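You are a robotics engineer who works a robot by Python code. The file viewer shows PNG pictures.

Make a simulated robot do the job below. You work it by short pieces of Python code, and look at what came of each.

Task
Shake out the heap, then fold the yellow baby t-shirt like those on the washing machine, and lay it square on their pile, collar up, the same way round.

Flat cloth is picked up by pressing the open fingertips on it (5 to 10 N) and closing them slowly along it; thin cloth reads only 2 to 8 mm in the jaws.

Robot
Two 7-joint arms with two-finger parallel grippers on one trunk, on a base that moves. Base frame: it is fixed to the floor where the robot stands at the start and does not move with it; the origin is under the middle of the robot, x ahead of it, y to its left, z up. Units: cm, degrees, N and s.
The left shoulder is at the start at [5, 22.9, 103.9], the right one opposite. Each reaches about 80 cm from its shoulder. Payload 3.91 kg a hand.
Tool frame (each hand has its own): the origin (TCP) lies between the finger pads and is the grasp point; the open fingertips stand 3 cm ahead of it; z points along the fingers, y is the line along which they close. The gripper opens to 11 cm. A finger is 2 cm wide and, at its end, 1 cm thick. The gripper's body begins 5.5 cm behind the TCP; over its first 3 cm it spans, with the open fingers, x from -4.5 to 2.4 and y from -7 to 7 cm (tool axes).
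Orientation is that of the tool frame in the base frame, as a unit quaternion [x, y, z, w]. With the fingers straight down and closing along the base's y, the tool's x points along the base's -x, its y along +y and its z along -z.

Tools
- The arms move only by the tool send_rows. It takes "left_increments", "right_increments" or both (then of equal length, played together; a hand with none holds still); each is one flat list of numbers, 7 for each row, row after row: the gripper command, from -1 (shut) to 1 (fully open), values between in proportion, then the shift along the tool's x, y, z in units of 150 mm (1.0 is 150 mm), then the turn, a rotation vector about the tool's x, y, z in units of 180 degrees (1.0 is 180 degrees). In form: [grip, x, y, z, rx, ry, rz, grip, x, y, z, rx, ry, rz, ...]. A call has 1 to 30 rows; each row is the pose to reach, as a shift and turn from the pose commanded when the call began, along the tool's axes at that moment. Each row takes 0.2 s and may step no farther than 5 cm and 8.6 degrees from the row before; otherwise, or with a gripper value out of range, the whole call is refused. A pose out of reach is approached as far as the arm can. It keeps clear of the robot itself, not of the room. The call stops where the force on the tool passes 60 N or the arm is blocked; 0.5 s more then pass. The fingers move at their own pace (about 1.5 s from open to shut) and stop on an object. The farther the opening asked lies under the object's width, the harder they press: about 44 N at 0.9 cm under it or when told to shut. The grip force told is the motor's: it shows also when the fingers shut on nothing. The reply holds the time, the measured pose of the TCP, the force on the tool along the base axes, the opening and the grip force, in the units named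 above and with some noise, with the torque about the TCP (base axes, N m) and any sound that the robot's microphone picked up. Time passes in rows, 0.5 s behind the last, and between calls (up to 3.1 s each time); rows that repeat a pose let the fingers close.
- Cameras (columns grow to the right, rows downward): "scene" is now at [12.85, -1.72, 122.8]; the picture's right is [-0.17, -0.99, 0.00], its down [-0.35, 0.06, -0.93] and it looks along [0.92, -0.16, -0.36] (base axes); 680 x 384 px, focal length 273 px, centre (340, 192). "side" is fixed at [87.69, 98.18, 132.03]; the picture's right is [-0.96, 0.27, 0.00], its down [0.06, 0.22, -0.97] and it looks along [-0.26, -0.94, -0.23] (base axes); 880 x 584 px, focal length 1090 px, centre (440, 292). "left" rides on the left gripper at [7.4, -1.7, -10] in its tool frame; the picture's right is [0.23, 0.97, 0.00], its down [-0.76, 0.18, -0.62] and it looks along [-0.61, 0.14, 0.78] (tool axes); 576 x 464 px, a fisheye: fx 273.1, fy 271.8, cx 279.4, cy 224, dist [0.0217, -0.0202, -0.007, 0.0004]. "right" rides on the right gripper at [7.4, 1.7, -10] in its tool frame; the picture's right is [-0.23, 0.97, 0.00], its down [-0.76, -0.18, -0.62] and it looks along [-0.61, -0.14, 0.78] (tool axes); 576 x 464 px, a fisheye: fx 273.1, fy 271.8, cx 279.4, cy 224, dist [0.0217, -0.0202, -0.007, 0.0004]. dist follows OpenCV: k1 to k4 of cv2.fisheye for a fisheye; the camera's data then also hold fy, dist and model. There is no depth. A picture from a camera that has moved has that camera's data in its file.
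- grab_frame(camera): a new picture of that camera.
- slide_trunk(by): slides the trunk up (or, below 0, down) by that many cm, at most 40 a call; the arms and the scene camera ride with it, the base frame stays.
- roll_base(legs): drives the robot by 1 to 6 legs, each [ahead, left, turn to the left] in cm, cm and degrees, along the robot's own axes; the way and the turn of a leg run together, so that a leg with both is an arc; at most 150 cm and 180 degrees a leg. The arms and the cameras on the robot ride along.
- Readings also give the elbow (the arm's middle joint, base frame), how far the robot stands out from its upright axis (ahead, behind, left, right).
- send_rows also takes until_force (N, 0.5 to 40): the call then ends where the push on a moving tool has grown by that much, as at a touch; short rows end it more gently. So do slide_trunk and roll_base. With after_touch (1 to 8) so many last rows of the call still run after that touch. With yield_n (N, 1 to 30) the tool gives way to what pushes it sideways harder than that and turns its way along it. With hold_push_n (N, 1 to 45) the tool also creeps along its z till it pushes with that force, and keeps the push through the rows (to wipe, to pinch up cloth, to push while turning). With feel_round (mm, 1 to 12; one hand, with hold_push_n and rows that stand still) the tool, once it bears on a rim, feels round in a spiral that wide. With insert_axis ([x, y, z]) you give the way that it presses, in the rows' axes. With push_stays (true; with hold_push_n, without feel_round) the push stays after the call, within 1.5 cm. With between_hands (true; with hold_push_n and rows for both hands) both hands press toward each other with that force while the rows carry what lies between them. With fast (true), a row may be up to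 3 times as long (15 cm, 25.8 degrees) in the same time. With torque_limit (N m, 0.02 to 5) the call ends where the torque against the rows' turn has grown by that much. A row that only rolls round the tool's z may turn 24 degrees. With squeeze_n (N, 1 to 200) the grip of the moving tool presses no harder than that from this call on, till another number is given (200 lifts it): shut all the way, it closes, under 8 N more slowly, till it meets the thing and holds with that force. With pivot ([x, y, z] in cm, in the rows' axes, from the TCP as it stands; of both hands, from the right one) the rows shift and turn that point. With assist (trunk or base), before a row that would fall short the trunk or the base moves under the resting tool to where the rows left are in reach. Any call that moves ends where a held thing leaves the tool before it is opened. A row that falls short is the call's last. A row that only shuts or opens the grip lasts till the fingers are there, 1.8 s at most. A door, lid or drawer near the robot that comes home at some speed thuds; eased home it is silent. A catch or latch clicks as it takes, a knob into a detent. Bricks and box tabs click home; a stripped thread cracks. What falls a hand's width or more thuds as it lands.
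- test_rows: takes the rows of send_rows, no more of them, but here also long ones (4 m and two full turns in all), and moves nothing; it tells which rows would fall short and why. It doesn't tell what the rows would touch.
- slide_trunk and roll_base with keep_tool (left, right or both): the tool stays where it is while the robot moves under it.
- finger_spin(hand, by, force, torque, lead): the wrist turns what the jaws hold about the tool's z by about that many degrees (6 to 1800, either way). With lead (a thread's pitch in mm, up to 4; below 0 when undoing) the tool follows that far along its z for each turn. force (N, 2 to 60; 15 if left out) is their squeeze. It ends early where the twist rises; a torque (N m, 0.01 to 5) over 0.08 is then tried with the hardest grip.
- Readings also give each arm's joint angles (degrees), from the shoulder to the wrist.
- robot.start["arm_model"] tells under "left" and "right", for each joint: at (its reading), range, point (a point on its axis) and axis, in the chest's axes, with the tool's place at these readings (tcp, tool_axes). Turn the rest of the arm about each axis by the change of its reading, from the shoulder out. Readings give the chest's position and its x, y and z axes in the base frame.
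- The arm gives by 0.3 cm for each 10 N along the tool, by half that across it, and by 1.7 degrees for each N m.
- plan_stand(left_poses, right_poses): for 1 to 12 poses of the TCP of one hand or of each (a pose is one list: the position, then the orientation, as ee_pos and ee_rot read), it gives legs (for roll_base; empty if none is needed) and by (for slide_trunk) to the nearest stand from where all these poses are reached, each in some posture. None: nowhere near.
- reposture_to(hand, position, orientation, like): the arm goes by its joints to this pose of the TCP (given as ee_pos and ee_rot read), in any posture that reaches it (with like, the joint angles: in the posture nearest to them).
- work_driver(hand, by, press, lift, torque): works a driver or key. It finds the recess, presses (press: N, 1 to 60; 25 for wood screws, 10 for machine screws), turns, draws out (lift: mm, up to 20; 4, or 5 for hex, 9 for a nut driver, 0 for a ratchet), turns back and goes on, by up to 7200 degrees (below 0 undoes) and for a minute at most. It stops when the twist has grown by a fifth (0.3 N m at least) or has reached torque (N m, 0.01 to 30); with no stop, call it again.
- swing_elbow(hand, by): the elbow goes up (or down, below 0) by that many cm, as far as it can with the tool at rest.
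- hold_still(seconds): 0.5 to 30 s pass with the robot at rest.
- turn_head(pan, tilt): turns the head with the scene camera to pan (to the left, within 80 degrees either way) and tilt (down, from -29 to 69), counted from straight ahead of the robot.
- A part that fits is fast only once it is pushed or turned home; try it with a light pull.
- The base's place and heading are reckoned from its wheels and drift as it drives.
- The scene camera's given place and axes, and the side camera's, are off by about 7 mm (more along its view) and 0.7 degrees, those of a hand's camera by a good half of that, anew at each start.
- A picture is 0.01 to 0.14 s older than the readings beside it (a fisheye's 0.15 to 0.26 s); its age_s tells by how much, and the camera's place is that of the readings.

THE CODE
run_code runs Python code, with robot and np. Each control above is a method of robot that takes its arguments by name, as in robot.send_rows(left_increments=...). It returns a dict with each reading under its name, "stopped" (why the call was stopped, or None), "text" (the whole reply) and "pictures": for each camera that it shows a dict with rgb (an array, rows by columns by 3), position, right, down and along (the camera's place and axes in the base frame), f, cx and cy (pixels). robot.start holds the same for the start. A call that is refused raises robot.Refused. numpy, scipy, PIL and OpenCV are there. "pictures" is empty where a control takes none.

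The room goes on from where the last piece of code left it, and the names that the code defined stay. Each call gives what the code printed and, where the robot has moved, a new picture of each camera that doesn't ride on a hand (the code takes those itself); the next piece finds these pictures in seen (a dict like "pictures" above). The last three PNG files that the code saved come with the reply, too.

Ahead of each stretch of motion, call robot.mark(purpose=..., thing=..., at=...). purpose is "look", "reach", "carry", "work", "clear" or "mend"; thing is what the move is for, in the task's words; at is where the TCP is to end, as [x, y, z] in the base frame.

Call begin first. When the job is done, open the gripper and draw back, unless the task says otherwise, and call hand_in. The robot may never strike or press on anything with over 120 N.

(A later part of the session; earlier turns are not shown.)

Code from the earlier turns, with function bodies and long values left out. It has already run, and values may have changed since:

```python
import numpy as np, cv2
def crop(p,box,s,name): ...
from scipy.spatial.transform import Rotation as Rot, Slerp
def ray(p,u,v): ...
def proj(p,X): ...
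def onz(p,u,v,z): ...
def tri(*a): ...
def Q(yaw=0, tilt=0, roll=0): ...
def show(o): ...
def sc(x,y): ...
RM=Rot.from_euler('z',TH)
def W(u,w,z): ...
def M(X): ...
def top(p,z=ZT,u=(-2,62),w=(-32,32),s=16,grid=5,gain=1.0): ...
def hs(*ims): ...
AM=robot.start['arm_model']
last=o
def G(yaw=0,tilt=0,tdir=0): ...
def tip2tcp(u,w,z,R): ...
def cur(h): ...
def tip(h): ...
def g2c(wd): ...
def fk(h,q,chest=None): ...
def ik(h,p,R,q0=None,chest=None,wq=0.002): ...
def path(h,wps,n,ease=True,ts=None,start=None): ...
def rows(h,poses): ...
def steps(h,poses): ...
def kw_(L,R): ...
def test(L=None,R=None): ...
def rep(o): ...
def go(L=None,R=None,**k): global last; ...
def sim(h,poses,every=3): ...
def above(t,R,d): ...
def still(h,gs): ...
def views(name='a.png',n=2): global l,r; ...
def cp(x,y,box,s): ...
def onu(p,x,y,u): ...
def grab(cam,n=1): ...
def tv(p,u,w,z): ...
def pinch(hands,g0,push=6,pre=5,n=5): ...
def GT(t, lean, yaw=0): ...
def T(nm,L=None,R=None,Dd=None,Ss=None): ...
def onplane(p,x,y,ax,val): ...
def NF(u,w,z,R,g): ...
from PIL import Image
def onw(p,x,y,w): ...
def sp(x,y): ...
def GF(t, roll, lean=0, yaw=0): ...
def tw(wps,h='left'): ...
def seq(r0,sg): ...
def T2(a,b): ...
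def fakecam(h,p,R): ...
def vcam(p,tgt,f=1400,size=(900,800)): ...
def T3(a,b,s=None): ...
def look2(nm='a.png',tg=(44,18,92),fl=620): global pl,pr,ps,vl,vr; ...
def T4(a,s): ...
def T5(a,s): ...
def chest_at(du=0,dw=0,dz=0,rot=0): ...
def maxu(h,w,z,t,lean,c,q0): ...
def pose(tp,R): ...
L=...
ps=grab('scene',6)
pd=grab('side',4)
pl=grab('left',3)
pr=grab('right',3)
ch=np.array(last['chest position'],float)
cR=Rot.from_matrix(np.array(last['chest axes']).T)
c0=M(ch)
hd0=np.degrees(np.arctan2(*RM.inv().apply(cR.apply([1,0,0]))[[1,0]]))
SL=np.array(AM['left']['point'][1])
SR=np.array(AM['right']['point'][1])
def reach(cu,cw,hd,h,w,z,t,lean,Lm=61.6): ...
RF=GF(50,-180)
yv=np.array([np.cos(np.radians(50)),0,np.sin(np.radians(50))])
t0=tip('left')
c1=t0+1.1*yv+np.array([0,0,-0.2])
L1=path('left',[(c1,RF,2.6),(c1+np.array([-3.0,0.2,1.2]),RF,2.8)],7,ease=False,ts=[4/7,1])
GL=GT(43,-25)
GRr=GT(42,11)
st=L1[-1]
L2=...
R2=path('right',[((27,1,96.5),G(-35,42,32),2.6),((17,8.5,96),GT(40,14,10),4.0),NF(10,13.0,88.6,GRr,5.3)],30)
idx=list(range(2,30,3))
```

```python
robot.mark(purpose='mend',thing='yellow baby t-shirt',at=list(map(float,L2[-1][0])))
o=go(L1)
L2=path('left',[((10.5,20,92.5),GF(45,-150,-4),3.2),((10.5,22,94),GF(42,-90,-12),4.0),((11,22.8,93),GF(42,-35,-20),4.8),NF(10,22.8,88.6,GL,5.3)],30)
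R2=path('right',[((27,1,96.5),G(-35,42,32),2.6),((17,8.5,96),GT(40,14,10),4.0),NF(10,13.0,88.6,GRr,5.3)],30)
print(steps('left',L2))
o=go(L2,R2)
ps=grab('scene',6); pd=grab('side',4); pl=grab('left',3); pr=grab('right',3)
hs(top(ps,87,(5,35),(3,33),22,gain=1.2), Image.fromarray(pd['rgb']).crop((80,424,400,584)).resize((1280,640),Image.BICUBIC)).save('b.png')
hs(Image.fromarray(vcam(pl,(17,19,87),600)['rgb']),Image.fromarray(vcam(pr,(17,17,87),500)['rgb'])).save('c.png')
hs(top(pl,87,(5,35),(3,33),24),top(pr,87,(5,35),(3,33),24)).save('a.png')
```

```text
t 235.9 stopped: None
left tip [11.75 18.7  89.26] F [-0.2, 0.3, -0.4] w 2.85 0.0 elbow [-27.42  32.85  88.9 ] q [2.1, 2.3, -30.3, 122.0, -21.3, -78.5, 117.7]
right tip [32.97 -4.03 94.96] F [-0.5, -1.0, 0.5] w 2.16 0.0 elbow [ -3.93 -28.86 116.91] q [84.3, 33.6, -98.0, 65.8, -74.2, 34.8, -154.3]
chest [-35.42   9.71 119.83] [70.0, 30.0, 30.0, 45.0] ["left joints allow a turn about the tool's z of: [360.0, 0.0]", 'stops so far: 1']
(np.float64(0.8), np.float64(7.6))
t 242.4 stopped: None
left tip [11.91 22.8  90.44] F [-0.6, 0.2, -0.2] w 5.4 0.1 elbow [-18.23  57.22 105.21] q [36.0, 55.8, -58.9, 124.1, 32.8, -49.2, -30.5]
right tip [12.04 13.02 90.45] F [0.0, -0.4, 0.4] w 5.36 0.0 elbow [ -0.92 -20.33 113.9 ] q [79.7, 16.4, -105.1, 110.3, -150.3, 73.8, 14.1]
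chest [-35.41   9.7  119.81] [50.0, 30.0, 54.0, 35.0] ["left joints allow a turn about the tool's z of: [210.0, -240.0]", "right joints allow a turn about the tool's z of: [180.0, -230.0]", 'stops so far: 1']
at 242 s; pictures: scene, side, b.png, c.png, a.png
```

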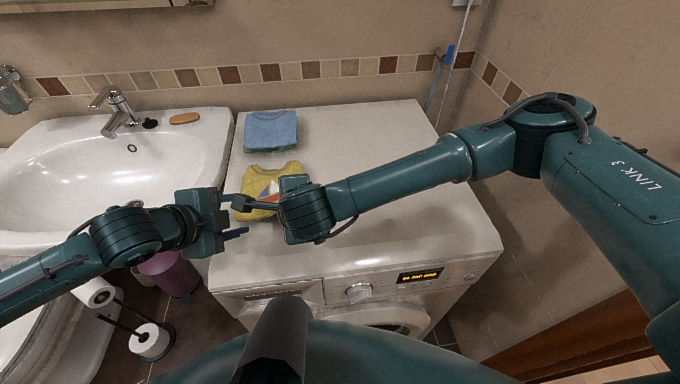

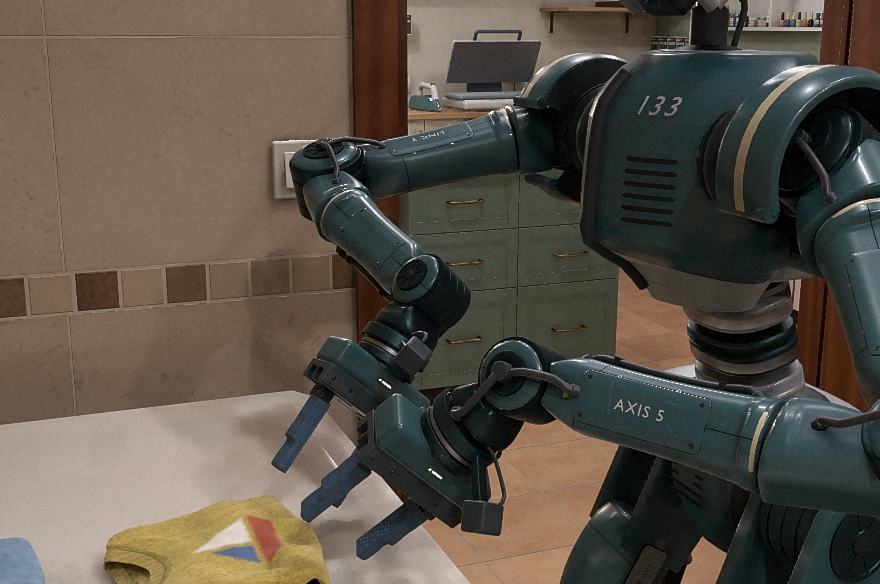

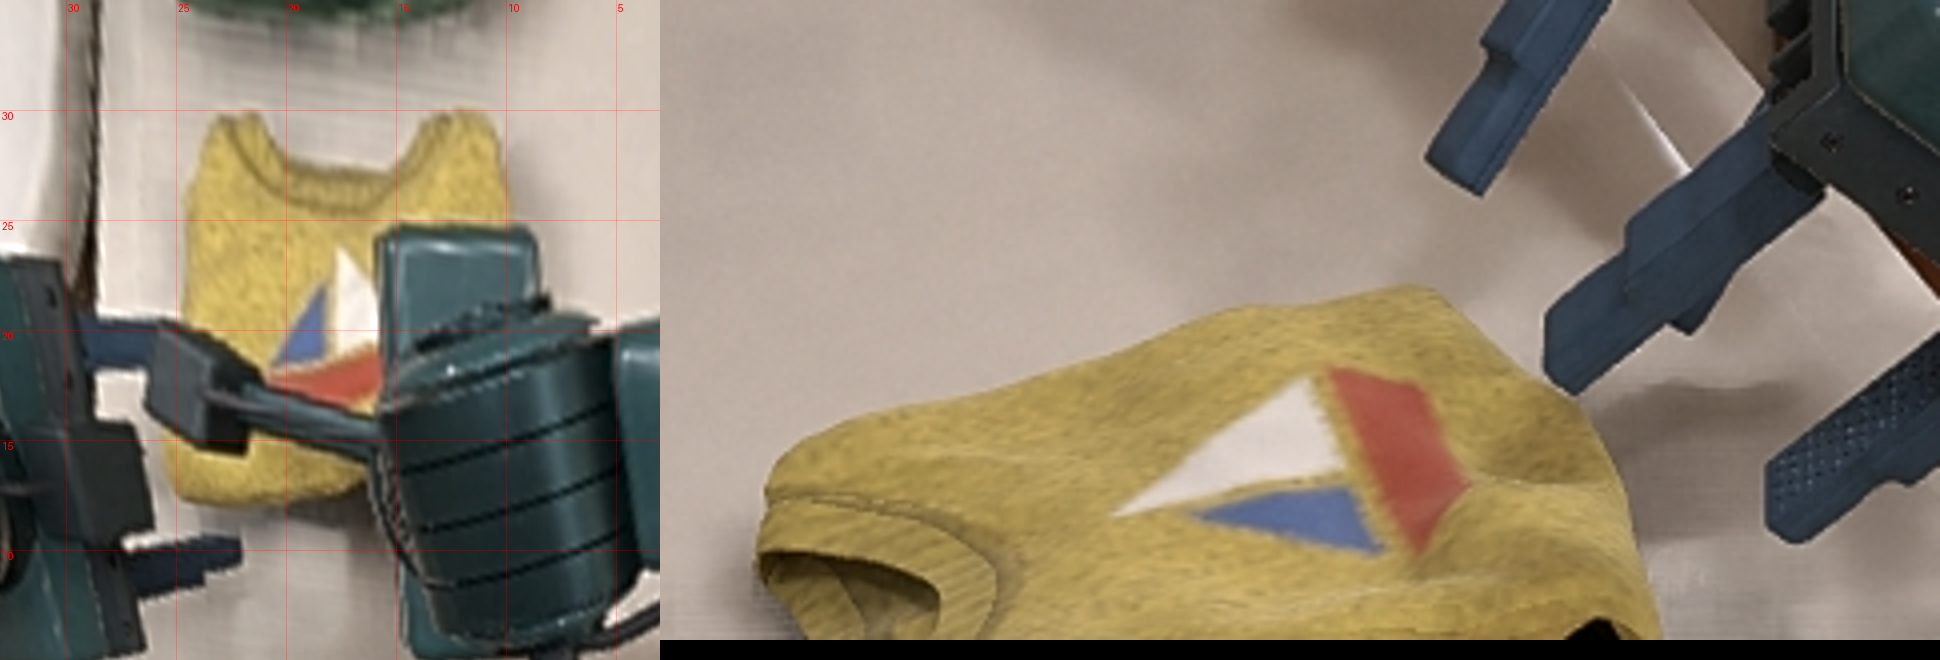

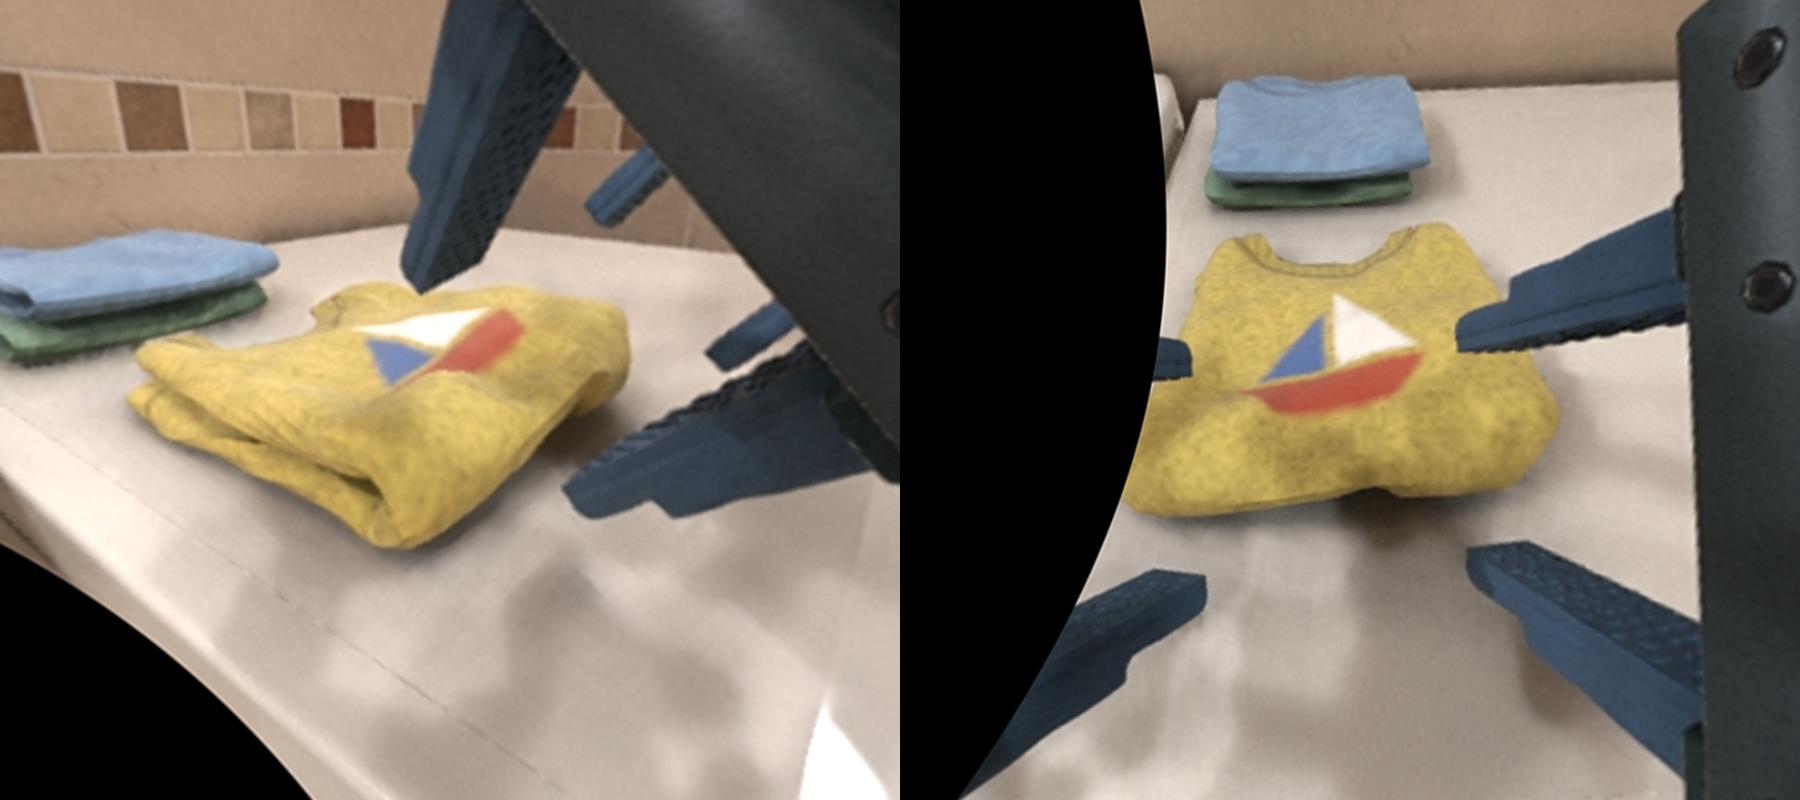

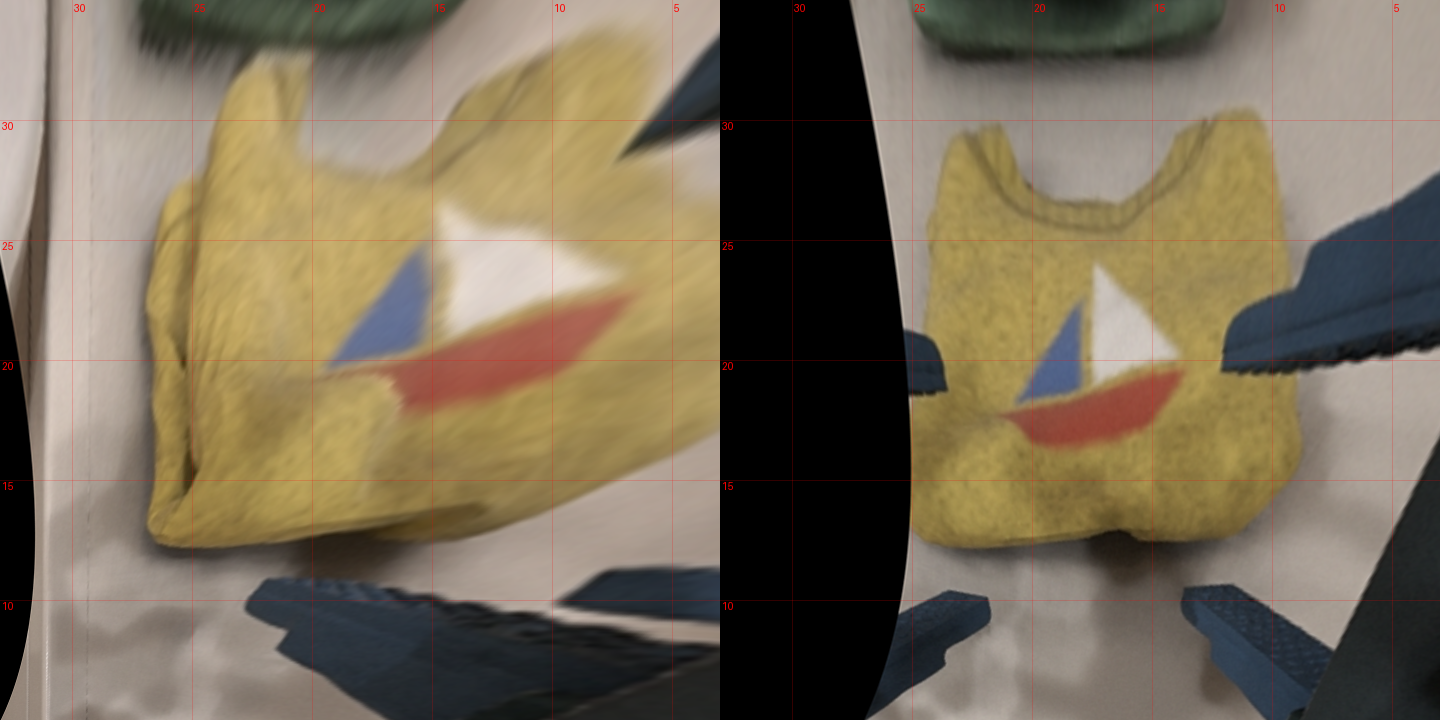

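```python
vl=vcam(pl,(16,18,87),1100,(1100,800)); vr=vcam(pr,(18,17,87),1000,(900,800))
hs(Image.fromarray(vl['rgb']),Image.fromarray(vr['rgb'])).save('a.png')
v1=vcam(pl,(17,19,87),600); v2=vcam(pr,(17,17,87),500)
def sd(x,y): return (80+(x-660)/4,424+y/4)
def T6(a,b,s=None):
    A=[]
    if a: A.append((v1,*a))
    if b: A.append((v2,b[0]-900,b[1]))
    if s: A.append((pd,*sd(*s)))
    X,e=tri(*A); return M(X).round(1),e
print('hull top R',T6((506,308),(1424,353),(1328,368)))
print('hull top L',T6((405,385),(1250,395),(1415,555)))
print('hull bot R',T6((525,330),(1398,395),(1420,386)))
print('sail top',T6((352,329),(1337,292),(1112,517)))
print('blue sail L',T6((392,386),(1258,383),(1388,552)))
print('white sail R',T6((490,310),(1417,346),(1303,377)))
print('neck R',T6((313,312),(1397,232),(757,555)))
print('neck L',T6((192,334),(1265,236)))
print('nose R',T6((600,410),(1510,485)))
print('nose L',T6((400,547),(1140,512)))
```

```text
hull top R (array([17.5, 14.3, 89.2]), [0.25, 0.21, 0.05])
hull top L (array([17.1, 21. , 87.9]), [0.38, 0.31, 0.11])
hull bot R (array([15.7, 15.5, 88.9]), [0.3, 0.24, 0.09])
sail top (array([23. , 17.5, 88.1]), [0.41, 0.34, 0.15])
blue sail L (array([17.7, 20.8, 87.8]), [0.36, 0.3, 0.12])
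white sail R (array([18.1, 14.4, 89.1]), [0.28, 0.26, 0.05])
neck R (array([30.1, 13.8, 86.8]), [0.41, 0.33, 0.17])
neck L (array([29.8, 21.2, 87.3]), [0.43, 0.43])
nose R (array([14.6, 10.5, 84.1]), [0.14, 0.14])
nose L (array([13.7, 25.1, 85.4]), [0.3, 0.3])
at 242 s; pictures: a.png
```

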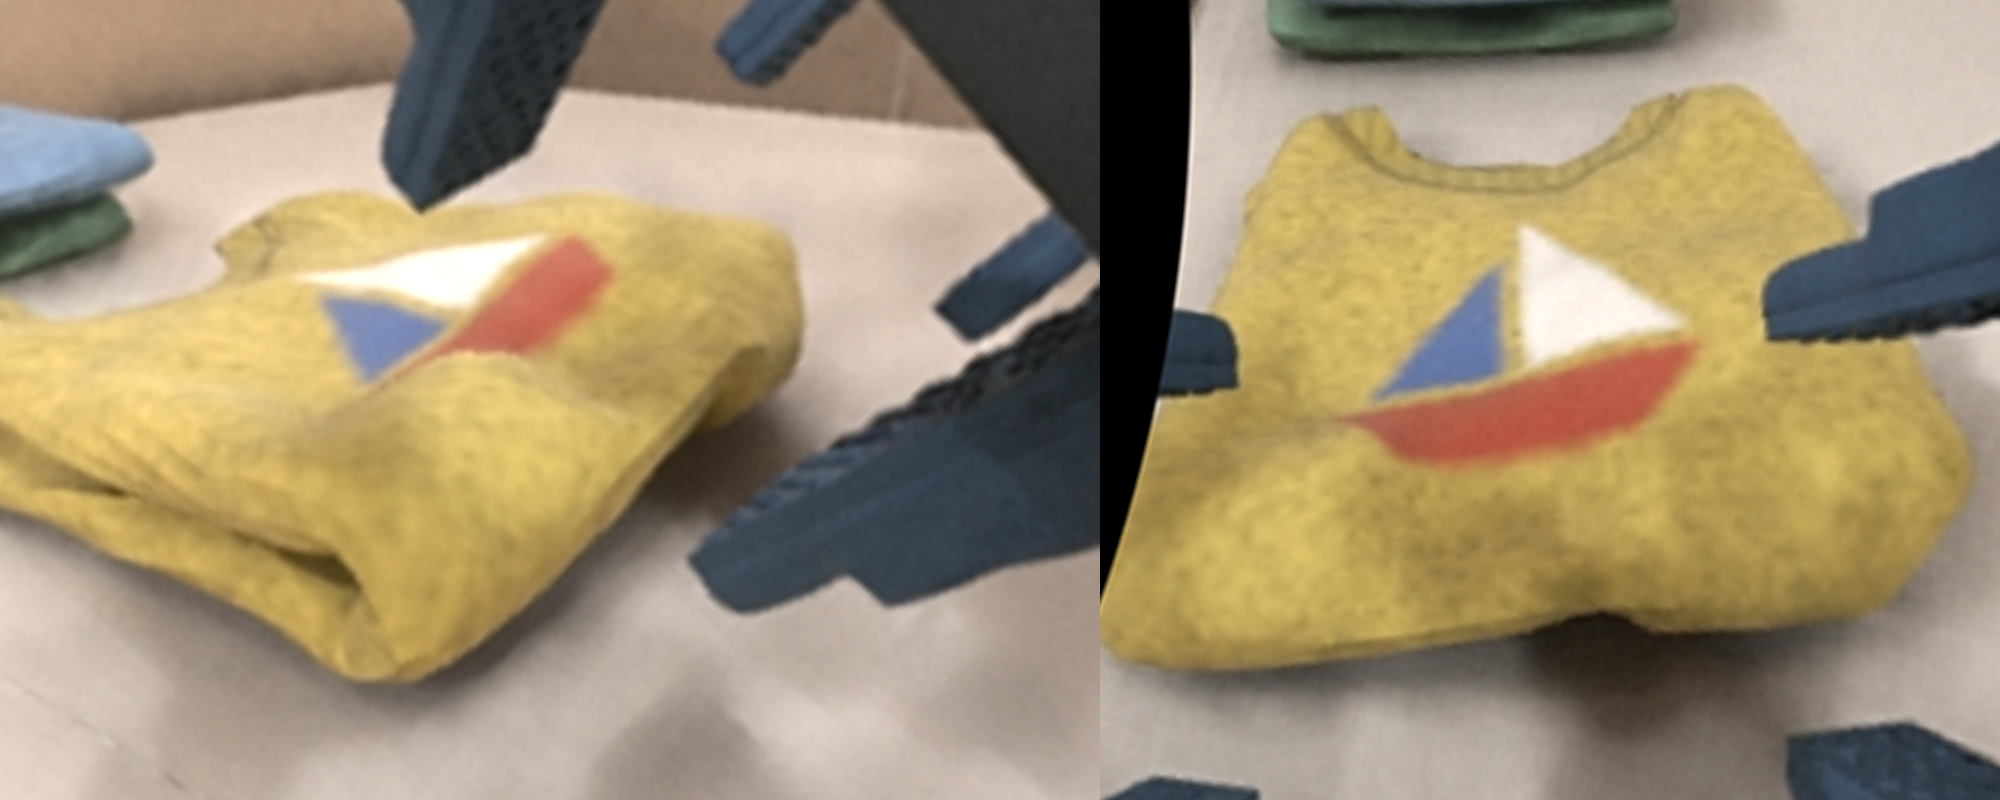

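```python
GL=GT(43,-25); GRr=GT(45,11)
def bite(h,w,z,u,R,g0):
    a=path(h,[NF(u-2.3,w,z+0.15,R,g0),NF(u,w,z,R,g0)],7)
    ce=NF(u+0.4,w,z,R,1.6)
    b=path(h,[ce,(ce[0]+np.array([0.1,0,-0.1]),R,0)],9,ease=False,ts=[7/9,1],start=a[-1])
    return a+b+[b[-1]]
L=bite('left',22.45,86.6,13.1,GL,5.4); Rr=bite('right',12.75,85.95,13.6,GRr,6.0)
test(L,Rr); sim('right',Rr,9)
r_=robot.test_rows(**kw_(L,Rr))['text']
if 'every row' in r_:
    robot.mark(purpose='reach',thing='yellow baby t-shirt',at=list(map(float,L[-1][0])))
    o=go(L,Rr,until_force=6)
    pd=grab('side',4); pl=grab('left',3); pr=grab('right',3)
    hs(Image.fromarray(vcam(pl,(16,19,87),700)['rgb']),Image.fromarray(vcam(pr,(17,17,87),600)['rgb'])).save('c.png')
```

```text
steps (np.float64(0.9), np.float64(0.1)) (np.float64(1.0), np.float64(1.0))
every row is in reach
right 8 err 0.00 [  77.   16. -108.  103. -157.   68.   14.] elbow [ -1.2  -19.95 112.22] wrist [ -0.12   8.54 102.7 ]
right 16 err 0.00 [  75.   15. -109.  103. -158.   68.   15.] elbow [ -1.35 -19.84 111.57] wrist [ -0.6    8.54 101.68]
t 251.7 stopped: None
left tip [14.13 22.49 87.07] F [-0.7, 0.1, 0.0] w 0.85 5.2 elbow [-17.48  55.74 103.69] q [35.3, 51.8, -60.7, 115.9, 31.2, -44.6, -33.6]
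right tip [14.63 12.8  86.39] F [-0.3, -0.8, 1.2] w 0.77 19.1 elbow [ -1.37 -19.66 111.6 ] q [75.5, 15.0, -108.8, 102.5, -158.8, 68.7, 15.9]
chest [-35.41   9.71 119.85] [51.0, 30.0, 53.0, 35.0] ["left joints allow a turn about the tool's z of: [220.0, -220.0]", "right joints allow a turn about the tool's z of: [170.0, -230.0]", 'stops so far: 1']
at 253 s; pictures: scene, side, c.png
```

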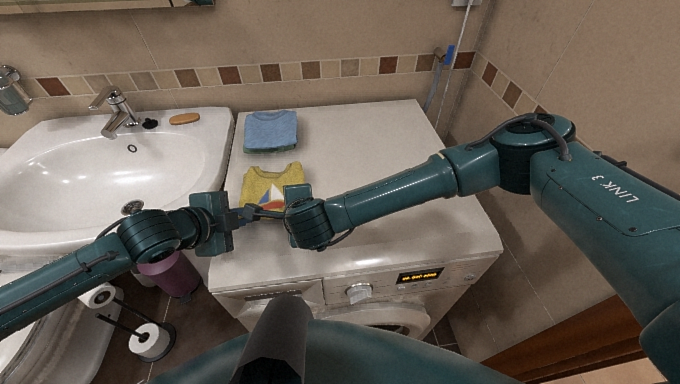

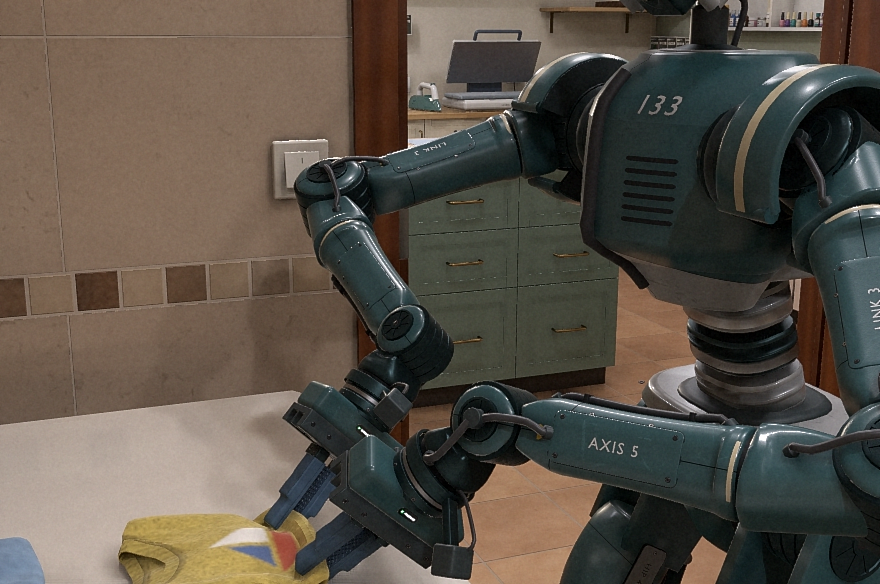

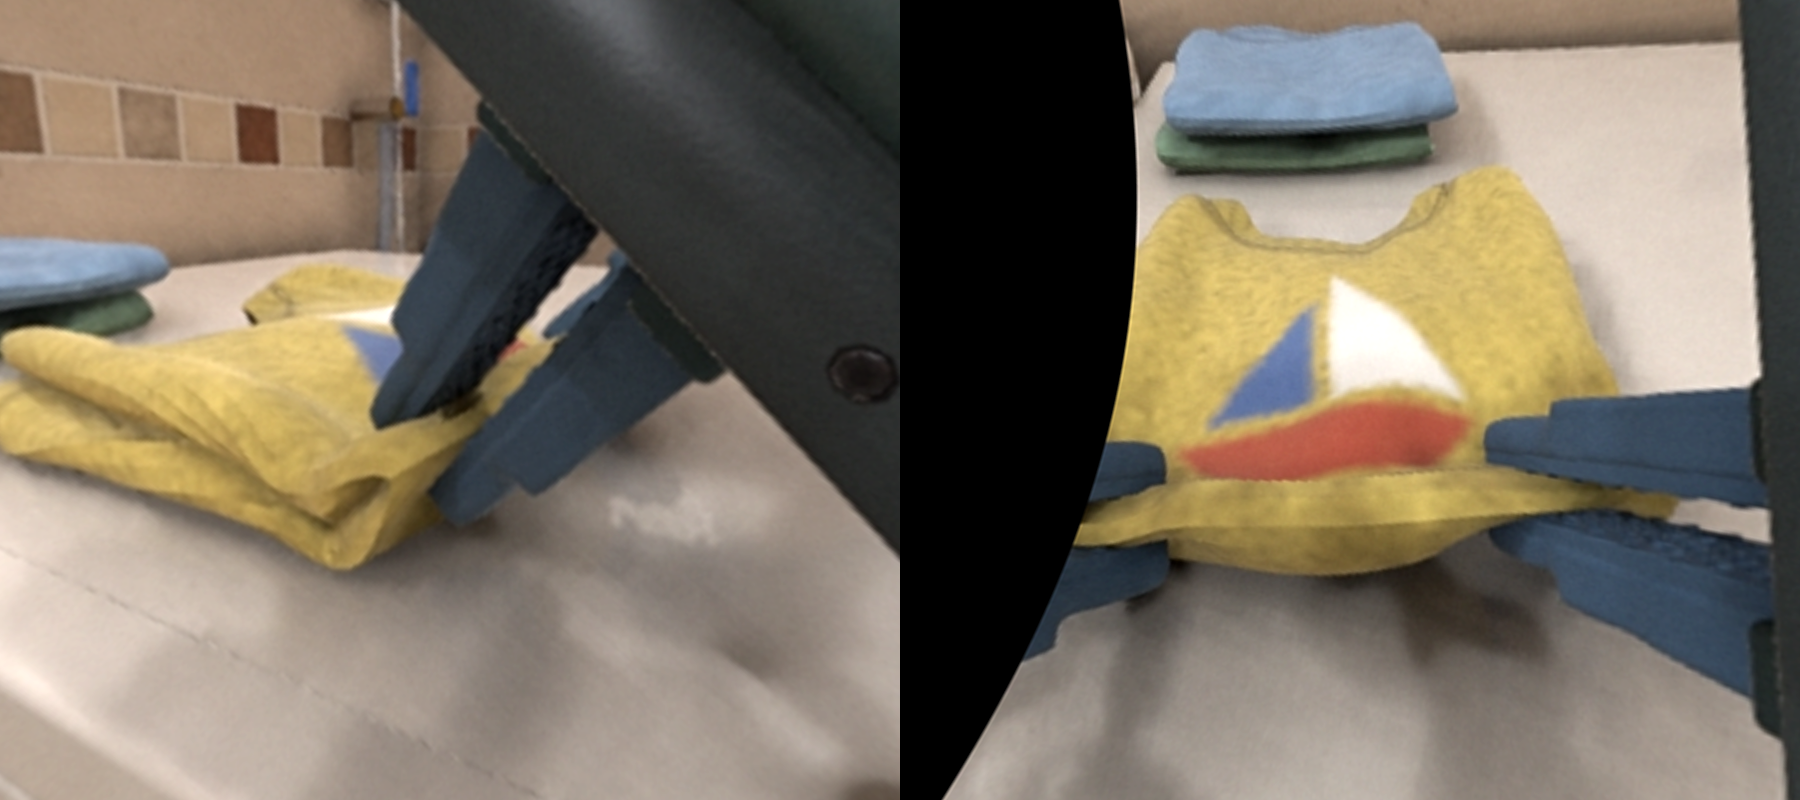

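```python
def both(wps,n,wc=None,**k):
    """wps: (u,wc,z,t,lnL,lnR); the left's told z is 0.55 higher than the right's"""
    L=path('left',[((u-0.15,w+HS,z+0.3),GT(t,a),0) for u,w,z,t,a,b in wps],n,**k)
    Rr=path('right',[((u+0.15,w-HS,z-0.3),GT(t,b),0) for u,w,z,t,a,b in wps],n,**k)
    return L,Rr
HS=4.93
L,Rr=both([(16.5,17.65,92.5,42,-25,11),(20,17.65,99,41,-25,11),(24,17.65,105.5,40,-25,11)],16)
L=still('left',[0])+L; Rr=still('right',[0])+Rr
test(L,Rr)
robot.mark(purpose='carry',thing='yellow baby t-shirt',at=list(map(float,L[-1][0])))
o=go(L,Rr)
ps=grab('scene',6); pd=grab('side',4); pl=grab('left',3); pr=grab('right',3)
hs(Image.fromarray(ps['rgb']).crop((200,70,340,210)).resize((840,840),Image.BICUBIC), Image.fromarray(pd['rgb']).crop((20,304,300,584)).resize((840,840),Image.BICUBIC)).save('b.png')
hs(Image.fromarray(vcam(pl,(25,18,97),600)['rgb']),Image.fromarray(vcam(pr,(25,17,97),600)['rgb'])).save('c.png')
```

```text
steps (np.float64(1.7), np.float64(0.3)) (np.float64(1.7), np.float64(0.9))
every row is in reach
t 259.7 stopped: None
left tip [ 23.96  22.55 105.74] F [-0.4, 0.1, -0.3] w 0.85 5.3 elbow [ -8.15  52.63 111.19] q [65.9, 43.6, -55.4, 102.2, 63.8, -65.7, -47.3]
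right tip [ 24.24  12.63 105.13] F [-0.2, -0.4, 0.0] w 0.76 18.3 elbow [ -0.39 -19.79 122.58] q [95.4, 15.4, -93.5, 88.9, -121.1, 66.5, -12.7]
chest [-35.4    9.71 119.83] [61.0, 30.0, 50.0, 35.0] ["left joints allow a turn about the tool's z of: [130.0, -270.0]", "right joints allow a turn about the tool's z of: [220.0, -170.0]", 'stops so far: 1']
at 261 s; pictures: scene, side, b.png, c.png
```

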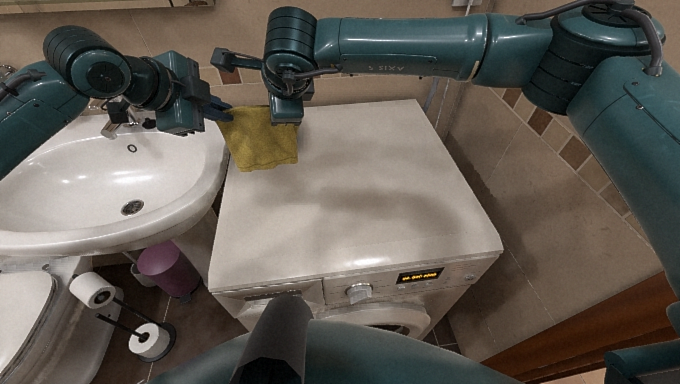

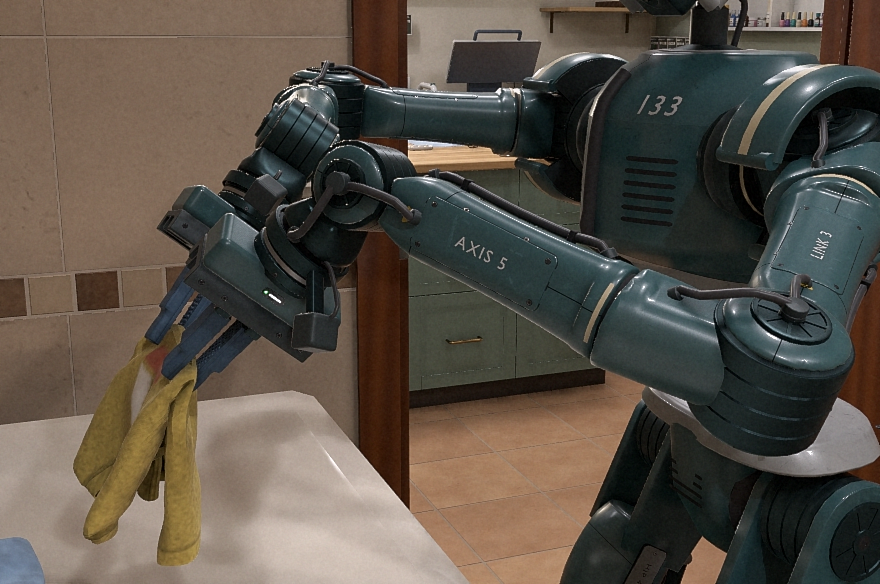

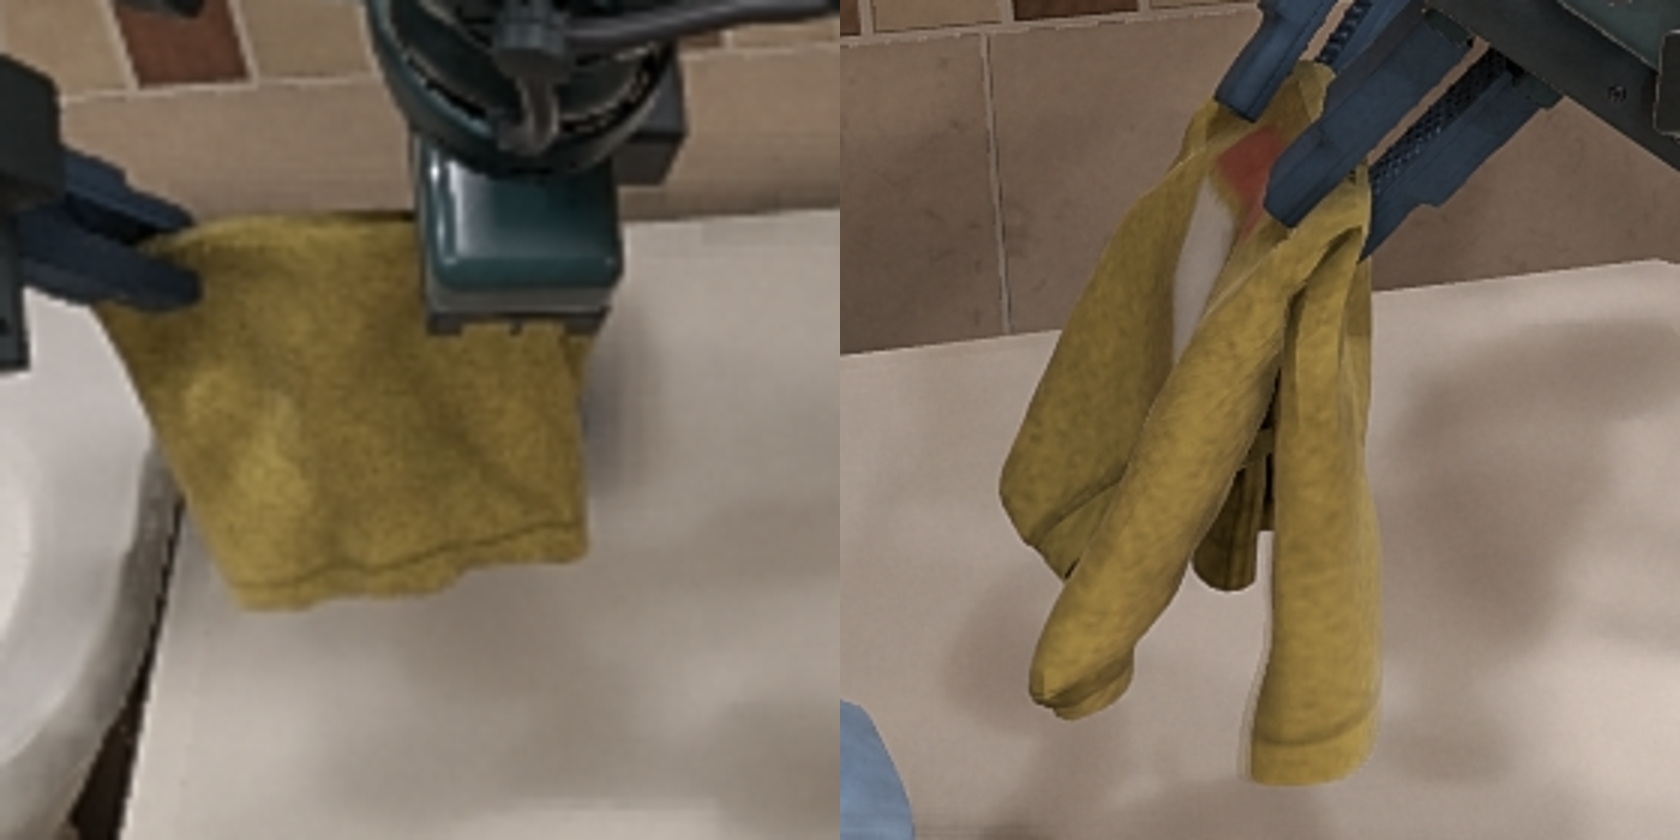

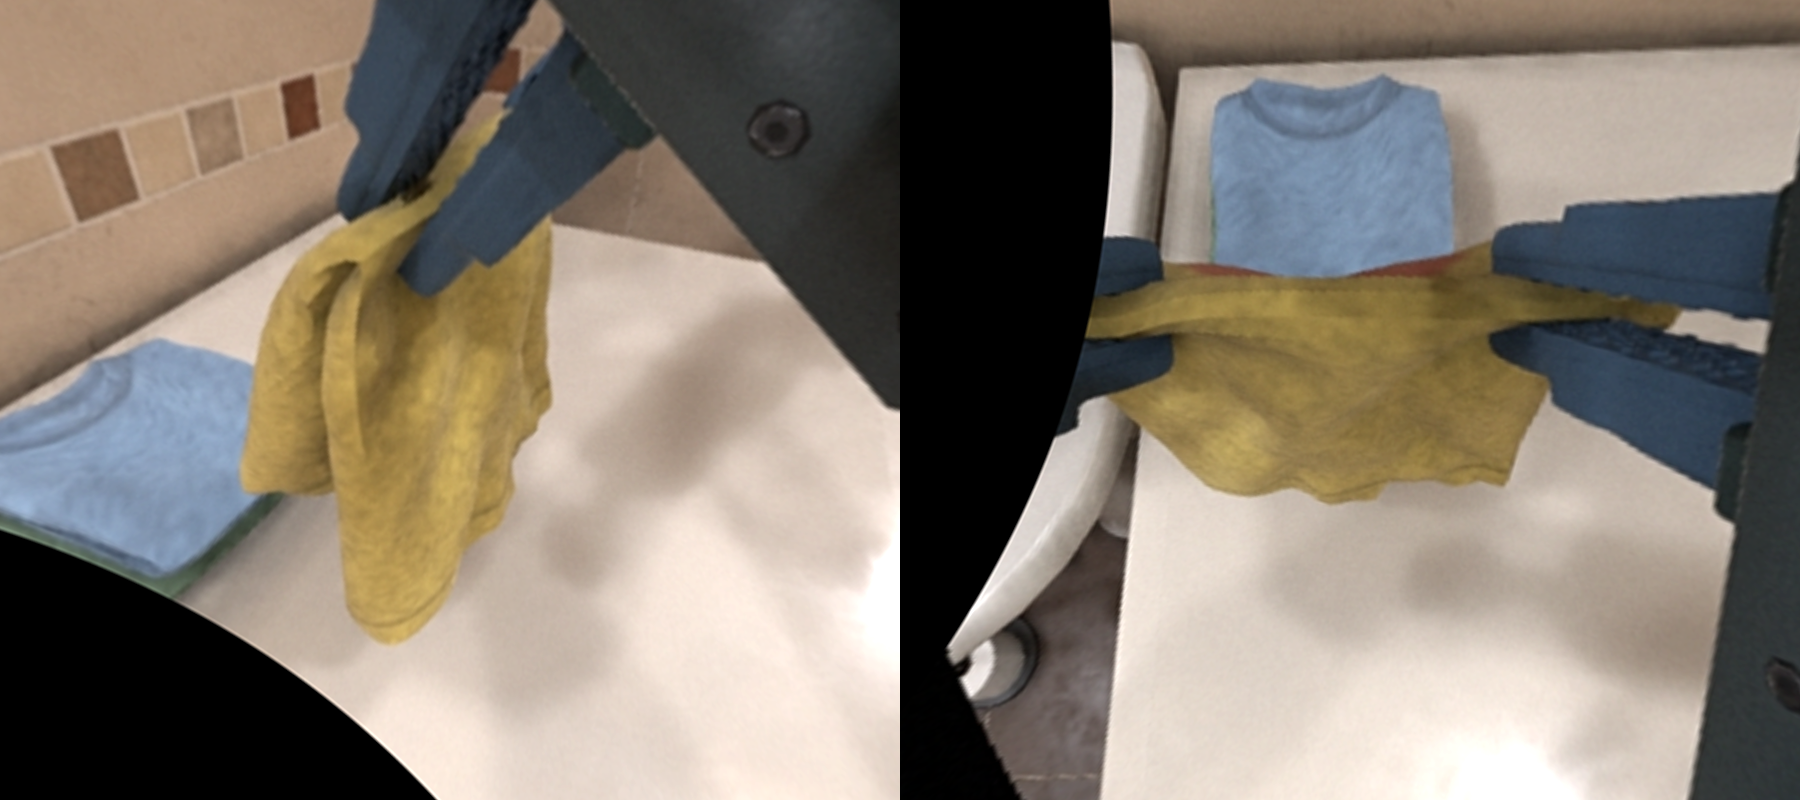

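```python
v1=vcam(pl,(25,18,97),600); v2=vcam(pr,(25,17,97),600)
def T7(a=None,b=None,sc=None,s=None):
    A=[]
    if a: A.append((v1,*a))
    if b: A.append((v2,b[0]-900,b[1]))
    if sc: A.append((ps,200+sc[0]/6,70+sc[1]/6))
    if s: A.append((pd,20+(s[0]-840)/3,304+s[1]/3))
    X,e=tri(*A); return M(X).round(1),e
print('hem L',T7((392,642),None,(248,608),(1310,785)))
print('hem R',T7((550,408),(1505,485),(585,557)))
print('hem mid',T7((497,527),(1378,498),(445,590)))
print('shoulder L',T7((245,490),None,None,(1035,700)))
print('shoulder R',onplane(pd,20+160/3,304+490/3,1,11).round(1),'neck R',onplane(pd,20+225/3,304+578/3,1,14).round(1),'cuff',onplane(pd,20+385/3,304+590/3,1,16).round(1),onplane(pd,20+385/3,304+590/3,1,12).round(1))
print('blue neck R',T7((130,345),(1383,75)),'blue R sh',T7((160,338),(1438,93)))
pr_before,pl_before,ps_before=pr,pl,ps
hs(top(pr,87.3,(30,62),(3,33),22),top(pl,87.3,(30,62),(3,33),22)).save('a.png')
```

```text
hem L (array([24.7, 24. , 90. ]), [0.45, 0.22, 0.6])
hem R (array([22.8, 10.6, 92.2]), [0.12, 0.14, 0.1])
hem mid (array([23.3, 16.3, 89.8]), [0.82, 0.59, 0.77])
shoulder L (array([31.8, 23. , 93.7]), [0.02, 0.02])
shoulder R [31.8 11.  94.8] neck R [30.4 14.  93.1] cuff [26.2 16.  92.8] [25.8 12.  91.1]
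blue neck R (array([50. , 14. , 90.3]), [0.01, 0.01]) blue R sh (array([51.9, 10.1, 87.8]), [0.43, 0.43])
at 261 s; pictures: a.png
```

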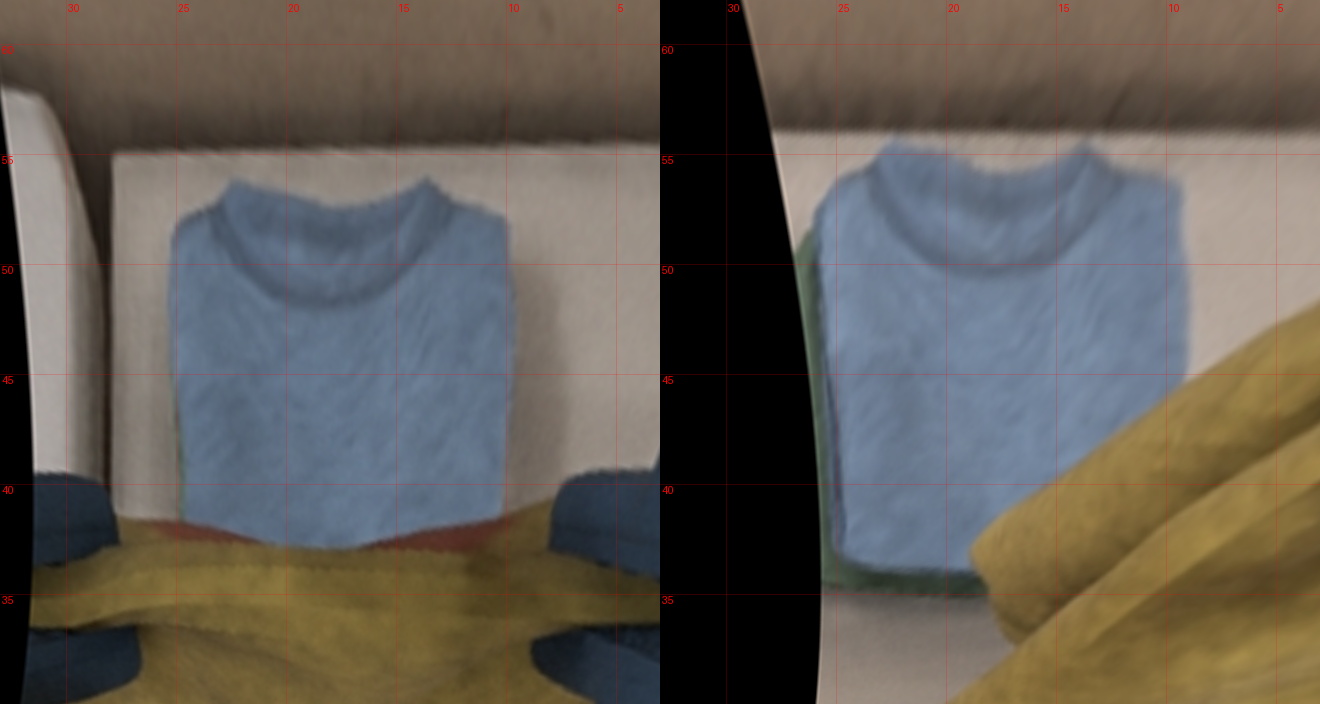

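```python
from scipy.spatial.transform import Rotation as Rot
def base_M():
    x,y,h=last['robot x, y, heading']; return M([x,y,0])[:2], h-np.degrees(RM.as_rotvec()[2])
print(base_M())
b0,h0=base_M()
turn=-20-h0
def rot2(v,a): a=np.radians(a); return np.array([v[0]*np.cos(a)-v[1]*np.sin(a),v[0]*np.sin(a)+v[1]*np.cos(a)])
d1=rot2(np.array([-0.3,29.0]),-(h0+turn/2))
print(d1,turn)
robot.mark(purpose='carry',thing='yellow baby t-shirt',at=list(map(float,cur('left')[0])))
o=robot.roll_base(legs=[[float(d1[0]),float(d1[1]),float(turn)]],keep_tool='both'); last=o; rep(o); print(base_M())
ps=grab('scene',4); pr=grab('right',3)
hs(top(pr_before,87.3,(30,62),(3,33),22),top(pr,87.3,(30,62),(3,33),22)).save('a.png')
```

```text
(array([-35.9 ,  10.03]), np.float64(-0.10000000000000053))
[-5.36 28.5 ] -19.9
t 267.1 stopped: None
left tip [ 23.92  22.52 105.75] F [-0.5, 0.6, -0.4] w 0.85 5.2 elbow [  6.9   59.89 110.81] q [69.9, 25.5, -61.5, 97.9, 39.8, -78.8, -16.9]
right tip [ 24.11  12.58 105.16] F [-0.8, -0.7, 0.3] w 0.76 18.2 elbow [-16.27  -5.62 120.99] q [92.4, 26.3, -90.2, 78.6, -100.5, 51.8, -57.6]
chest [-35.58  38.81 119.78] [66.0, 30.0, 42.0, 41.0] ['stops so far: 1']
(array([-35.64,  38.87]), np.float64(-20.7))
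at 268 s; pictures: scene, side, a.png
```

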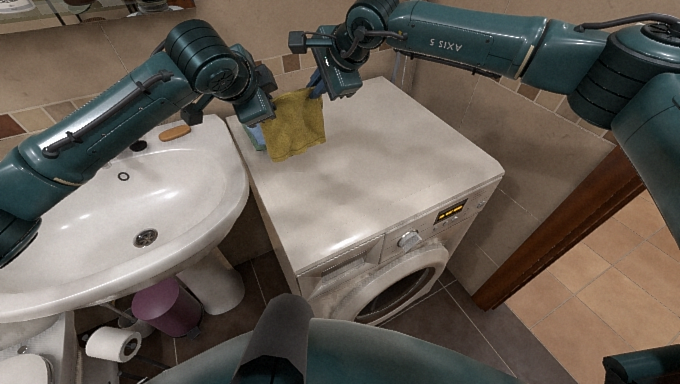

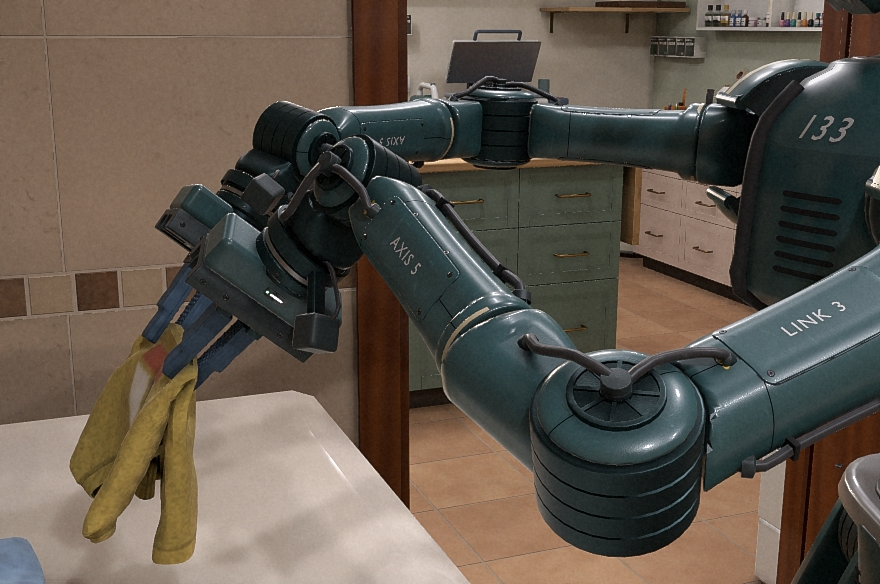

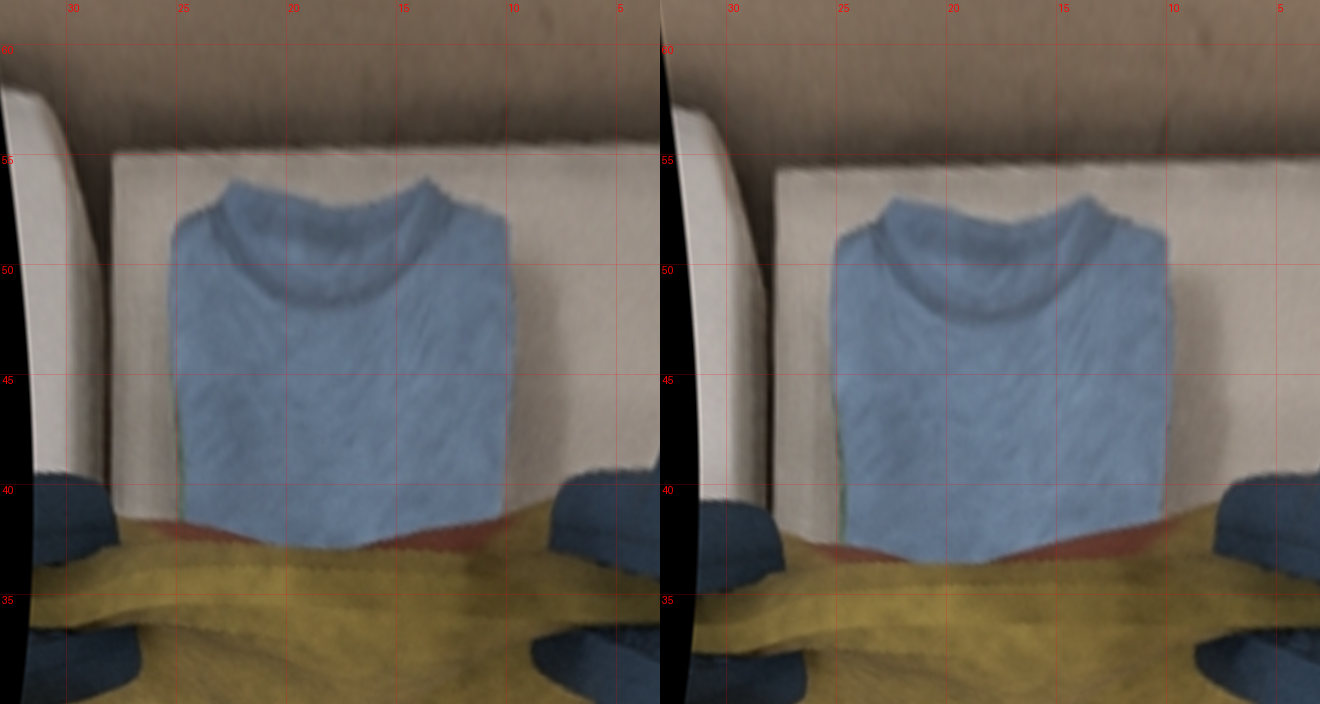

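```python
crop(ps,(40,260,260,384),5,'a.png'); crop(ps_before,(40,260,260,384),5,'b.png')
```

```text
at 268 s; pictures: a.png, b.png
```

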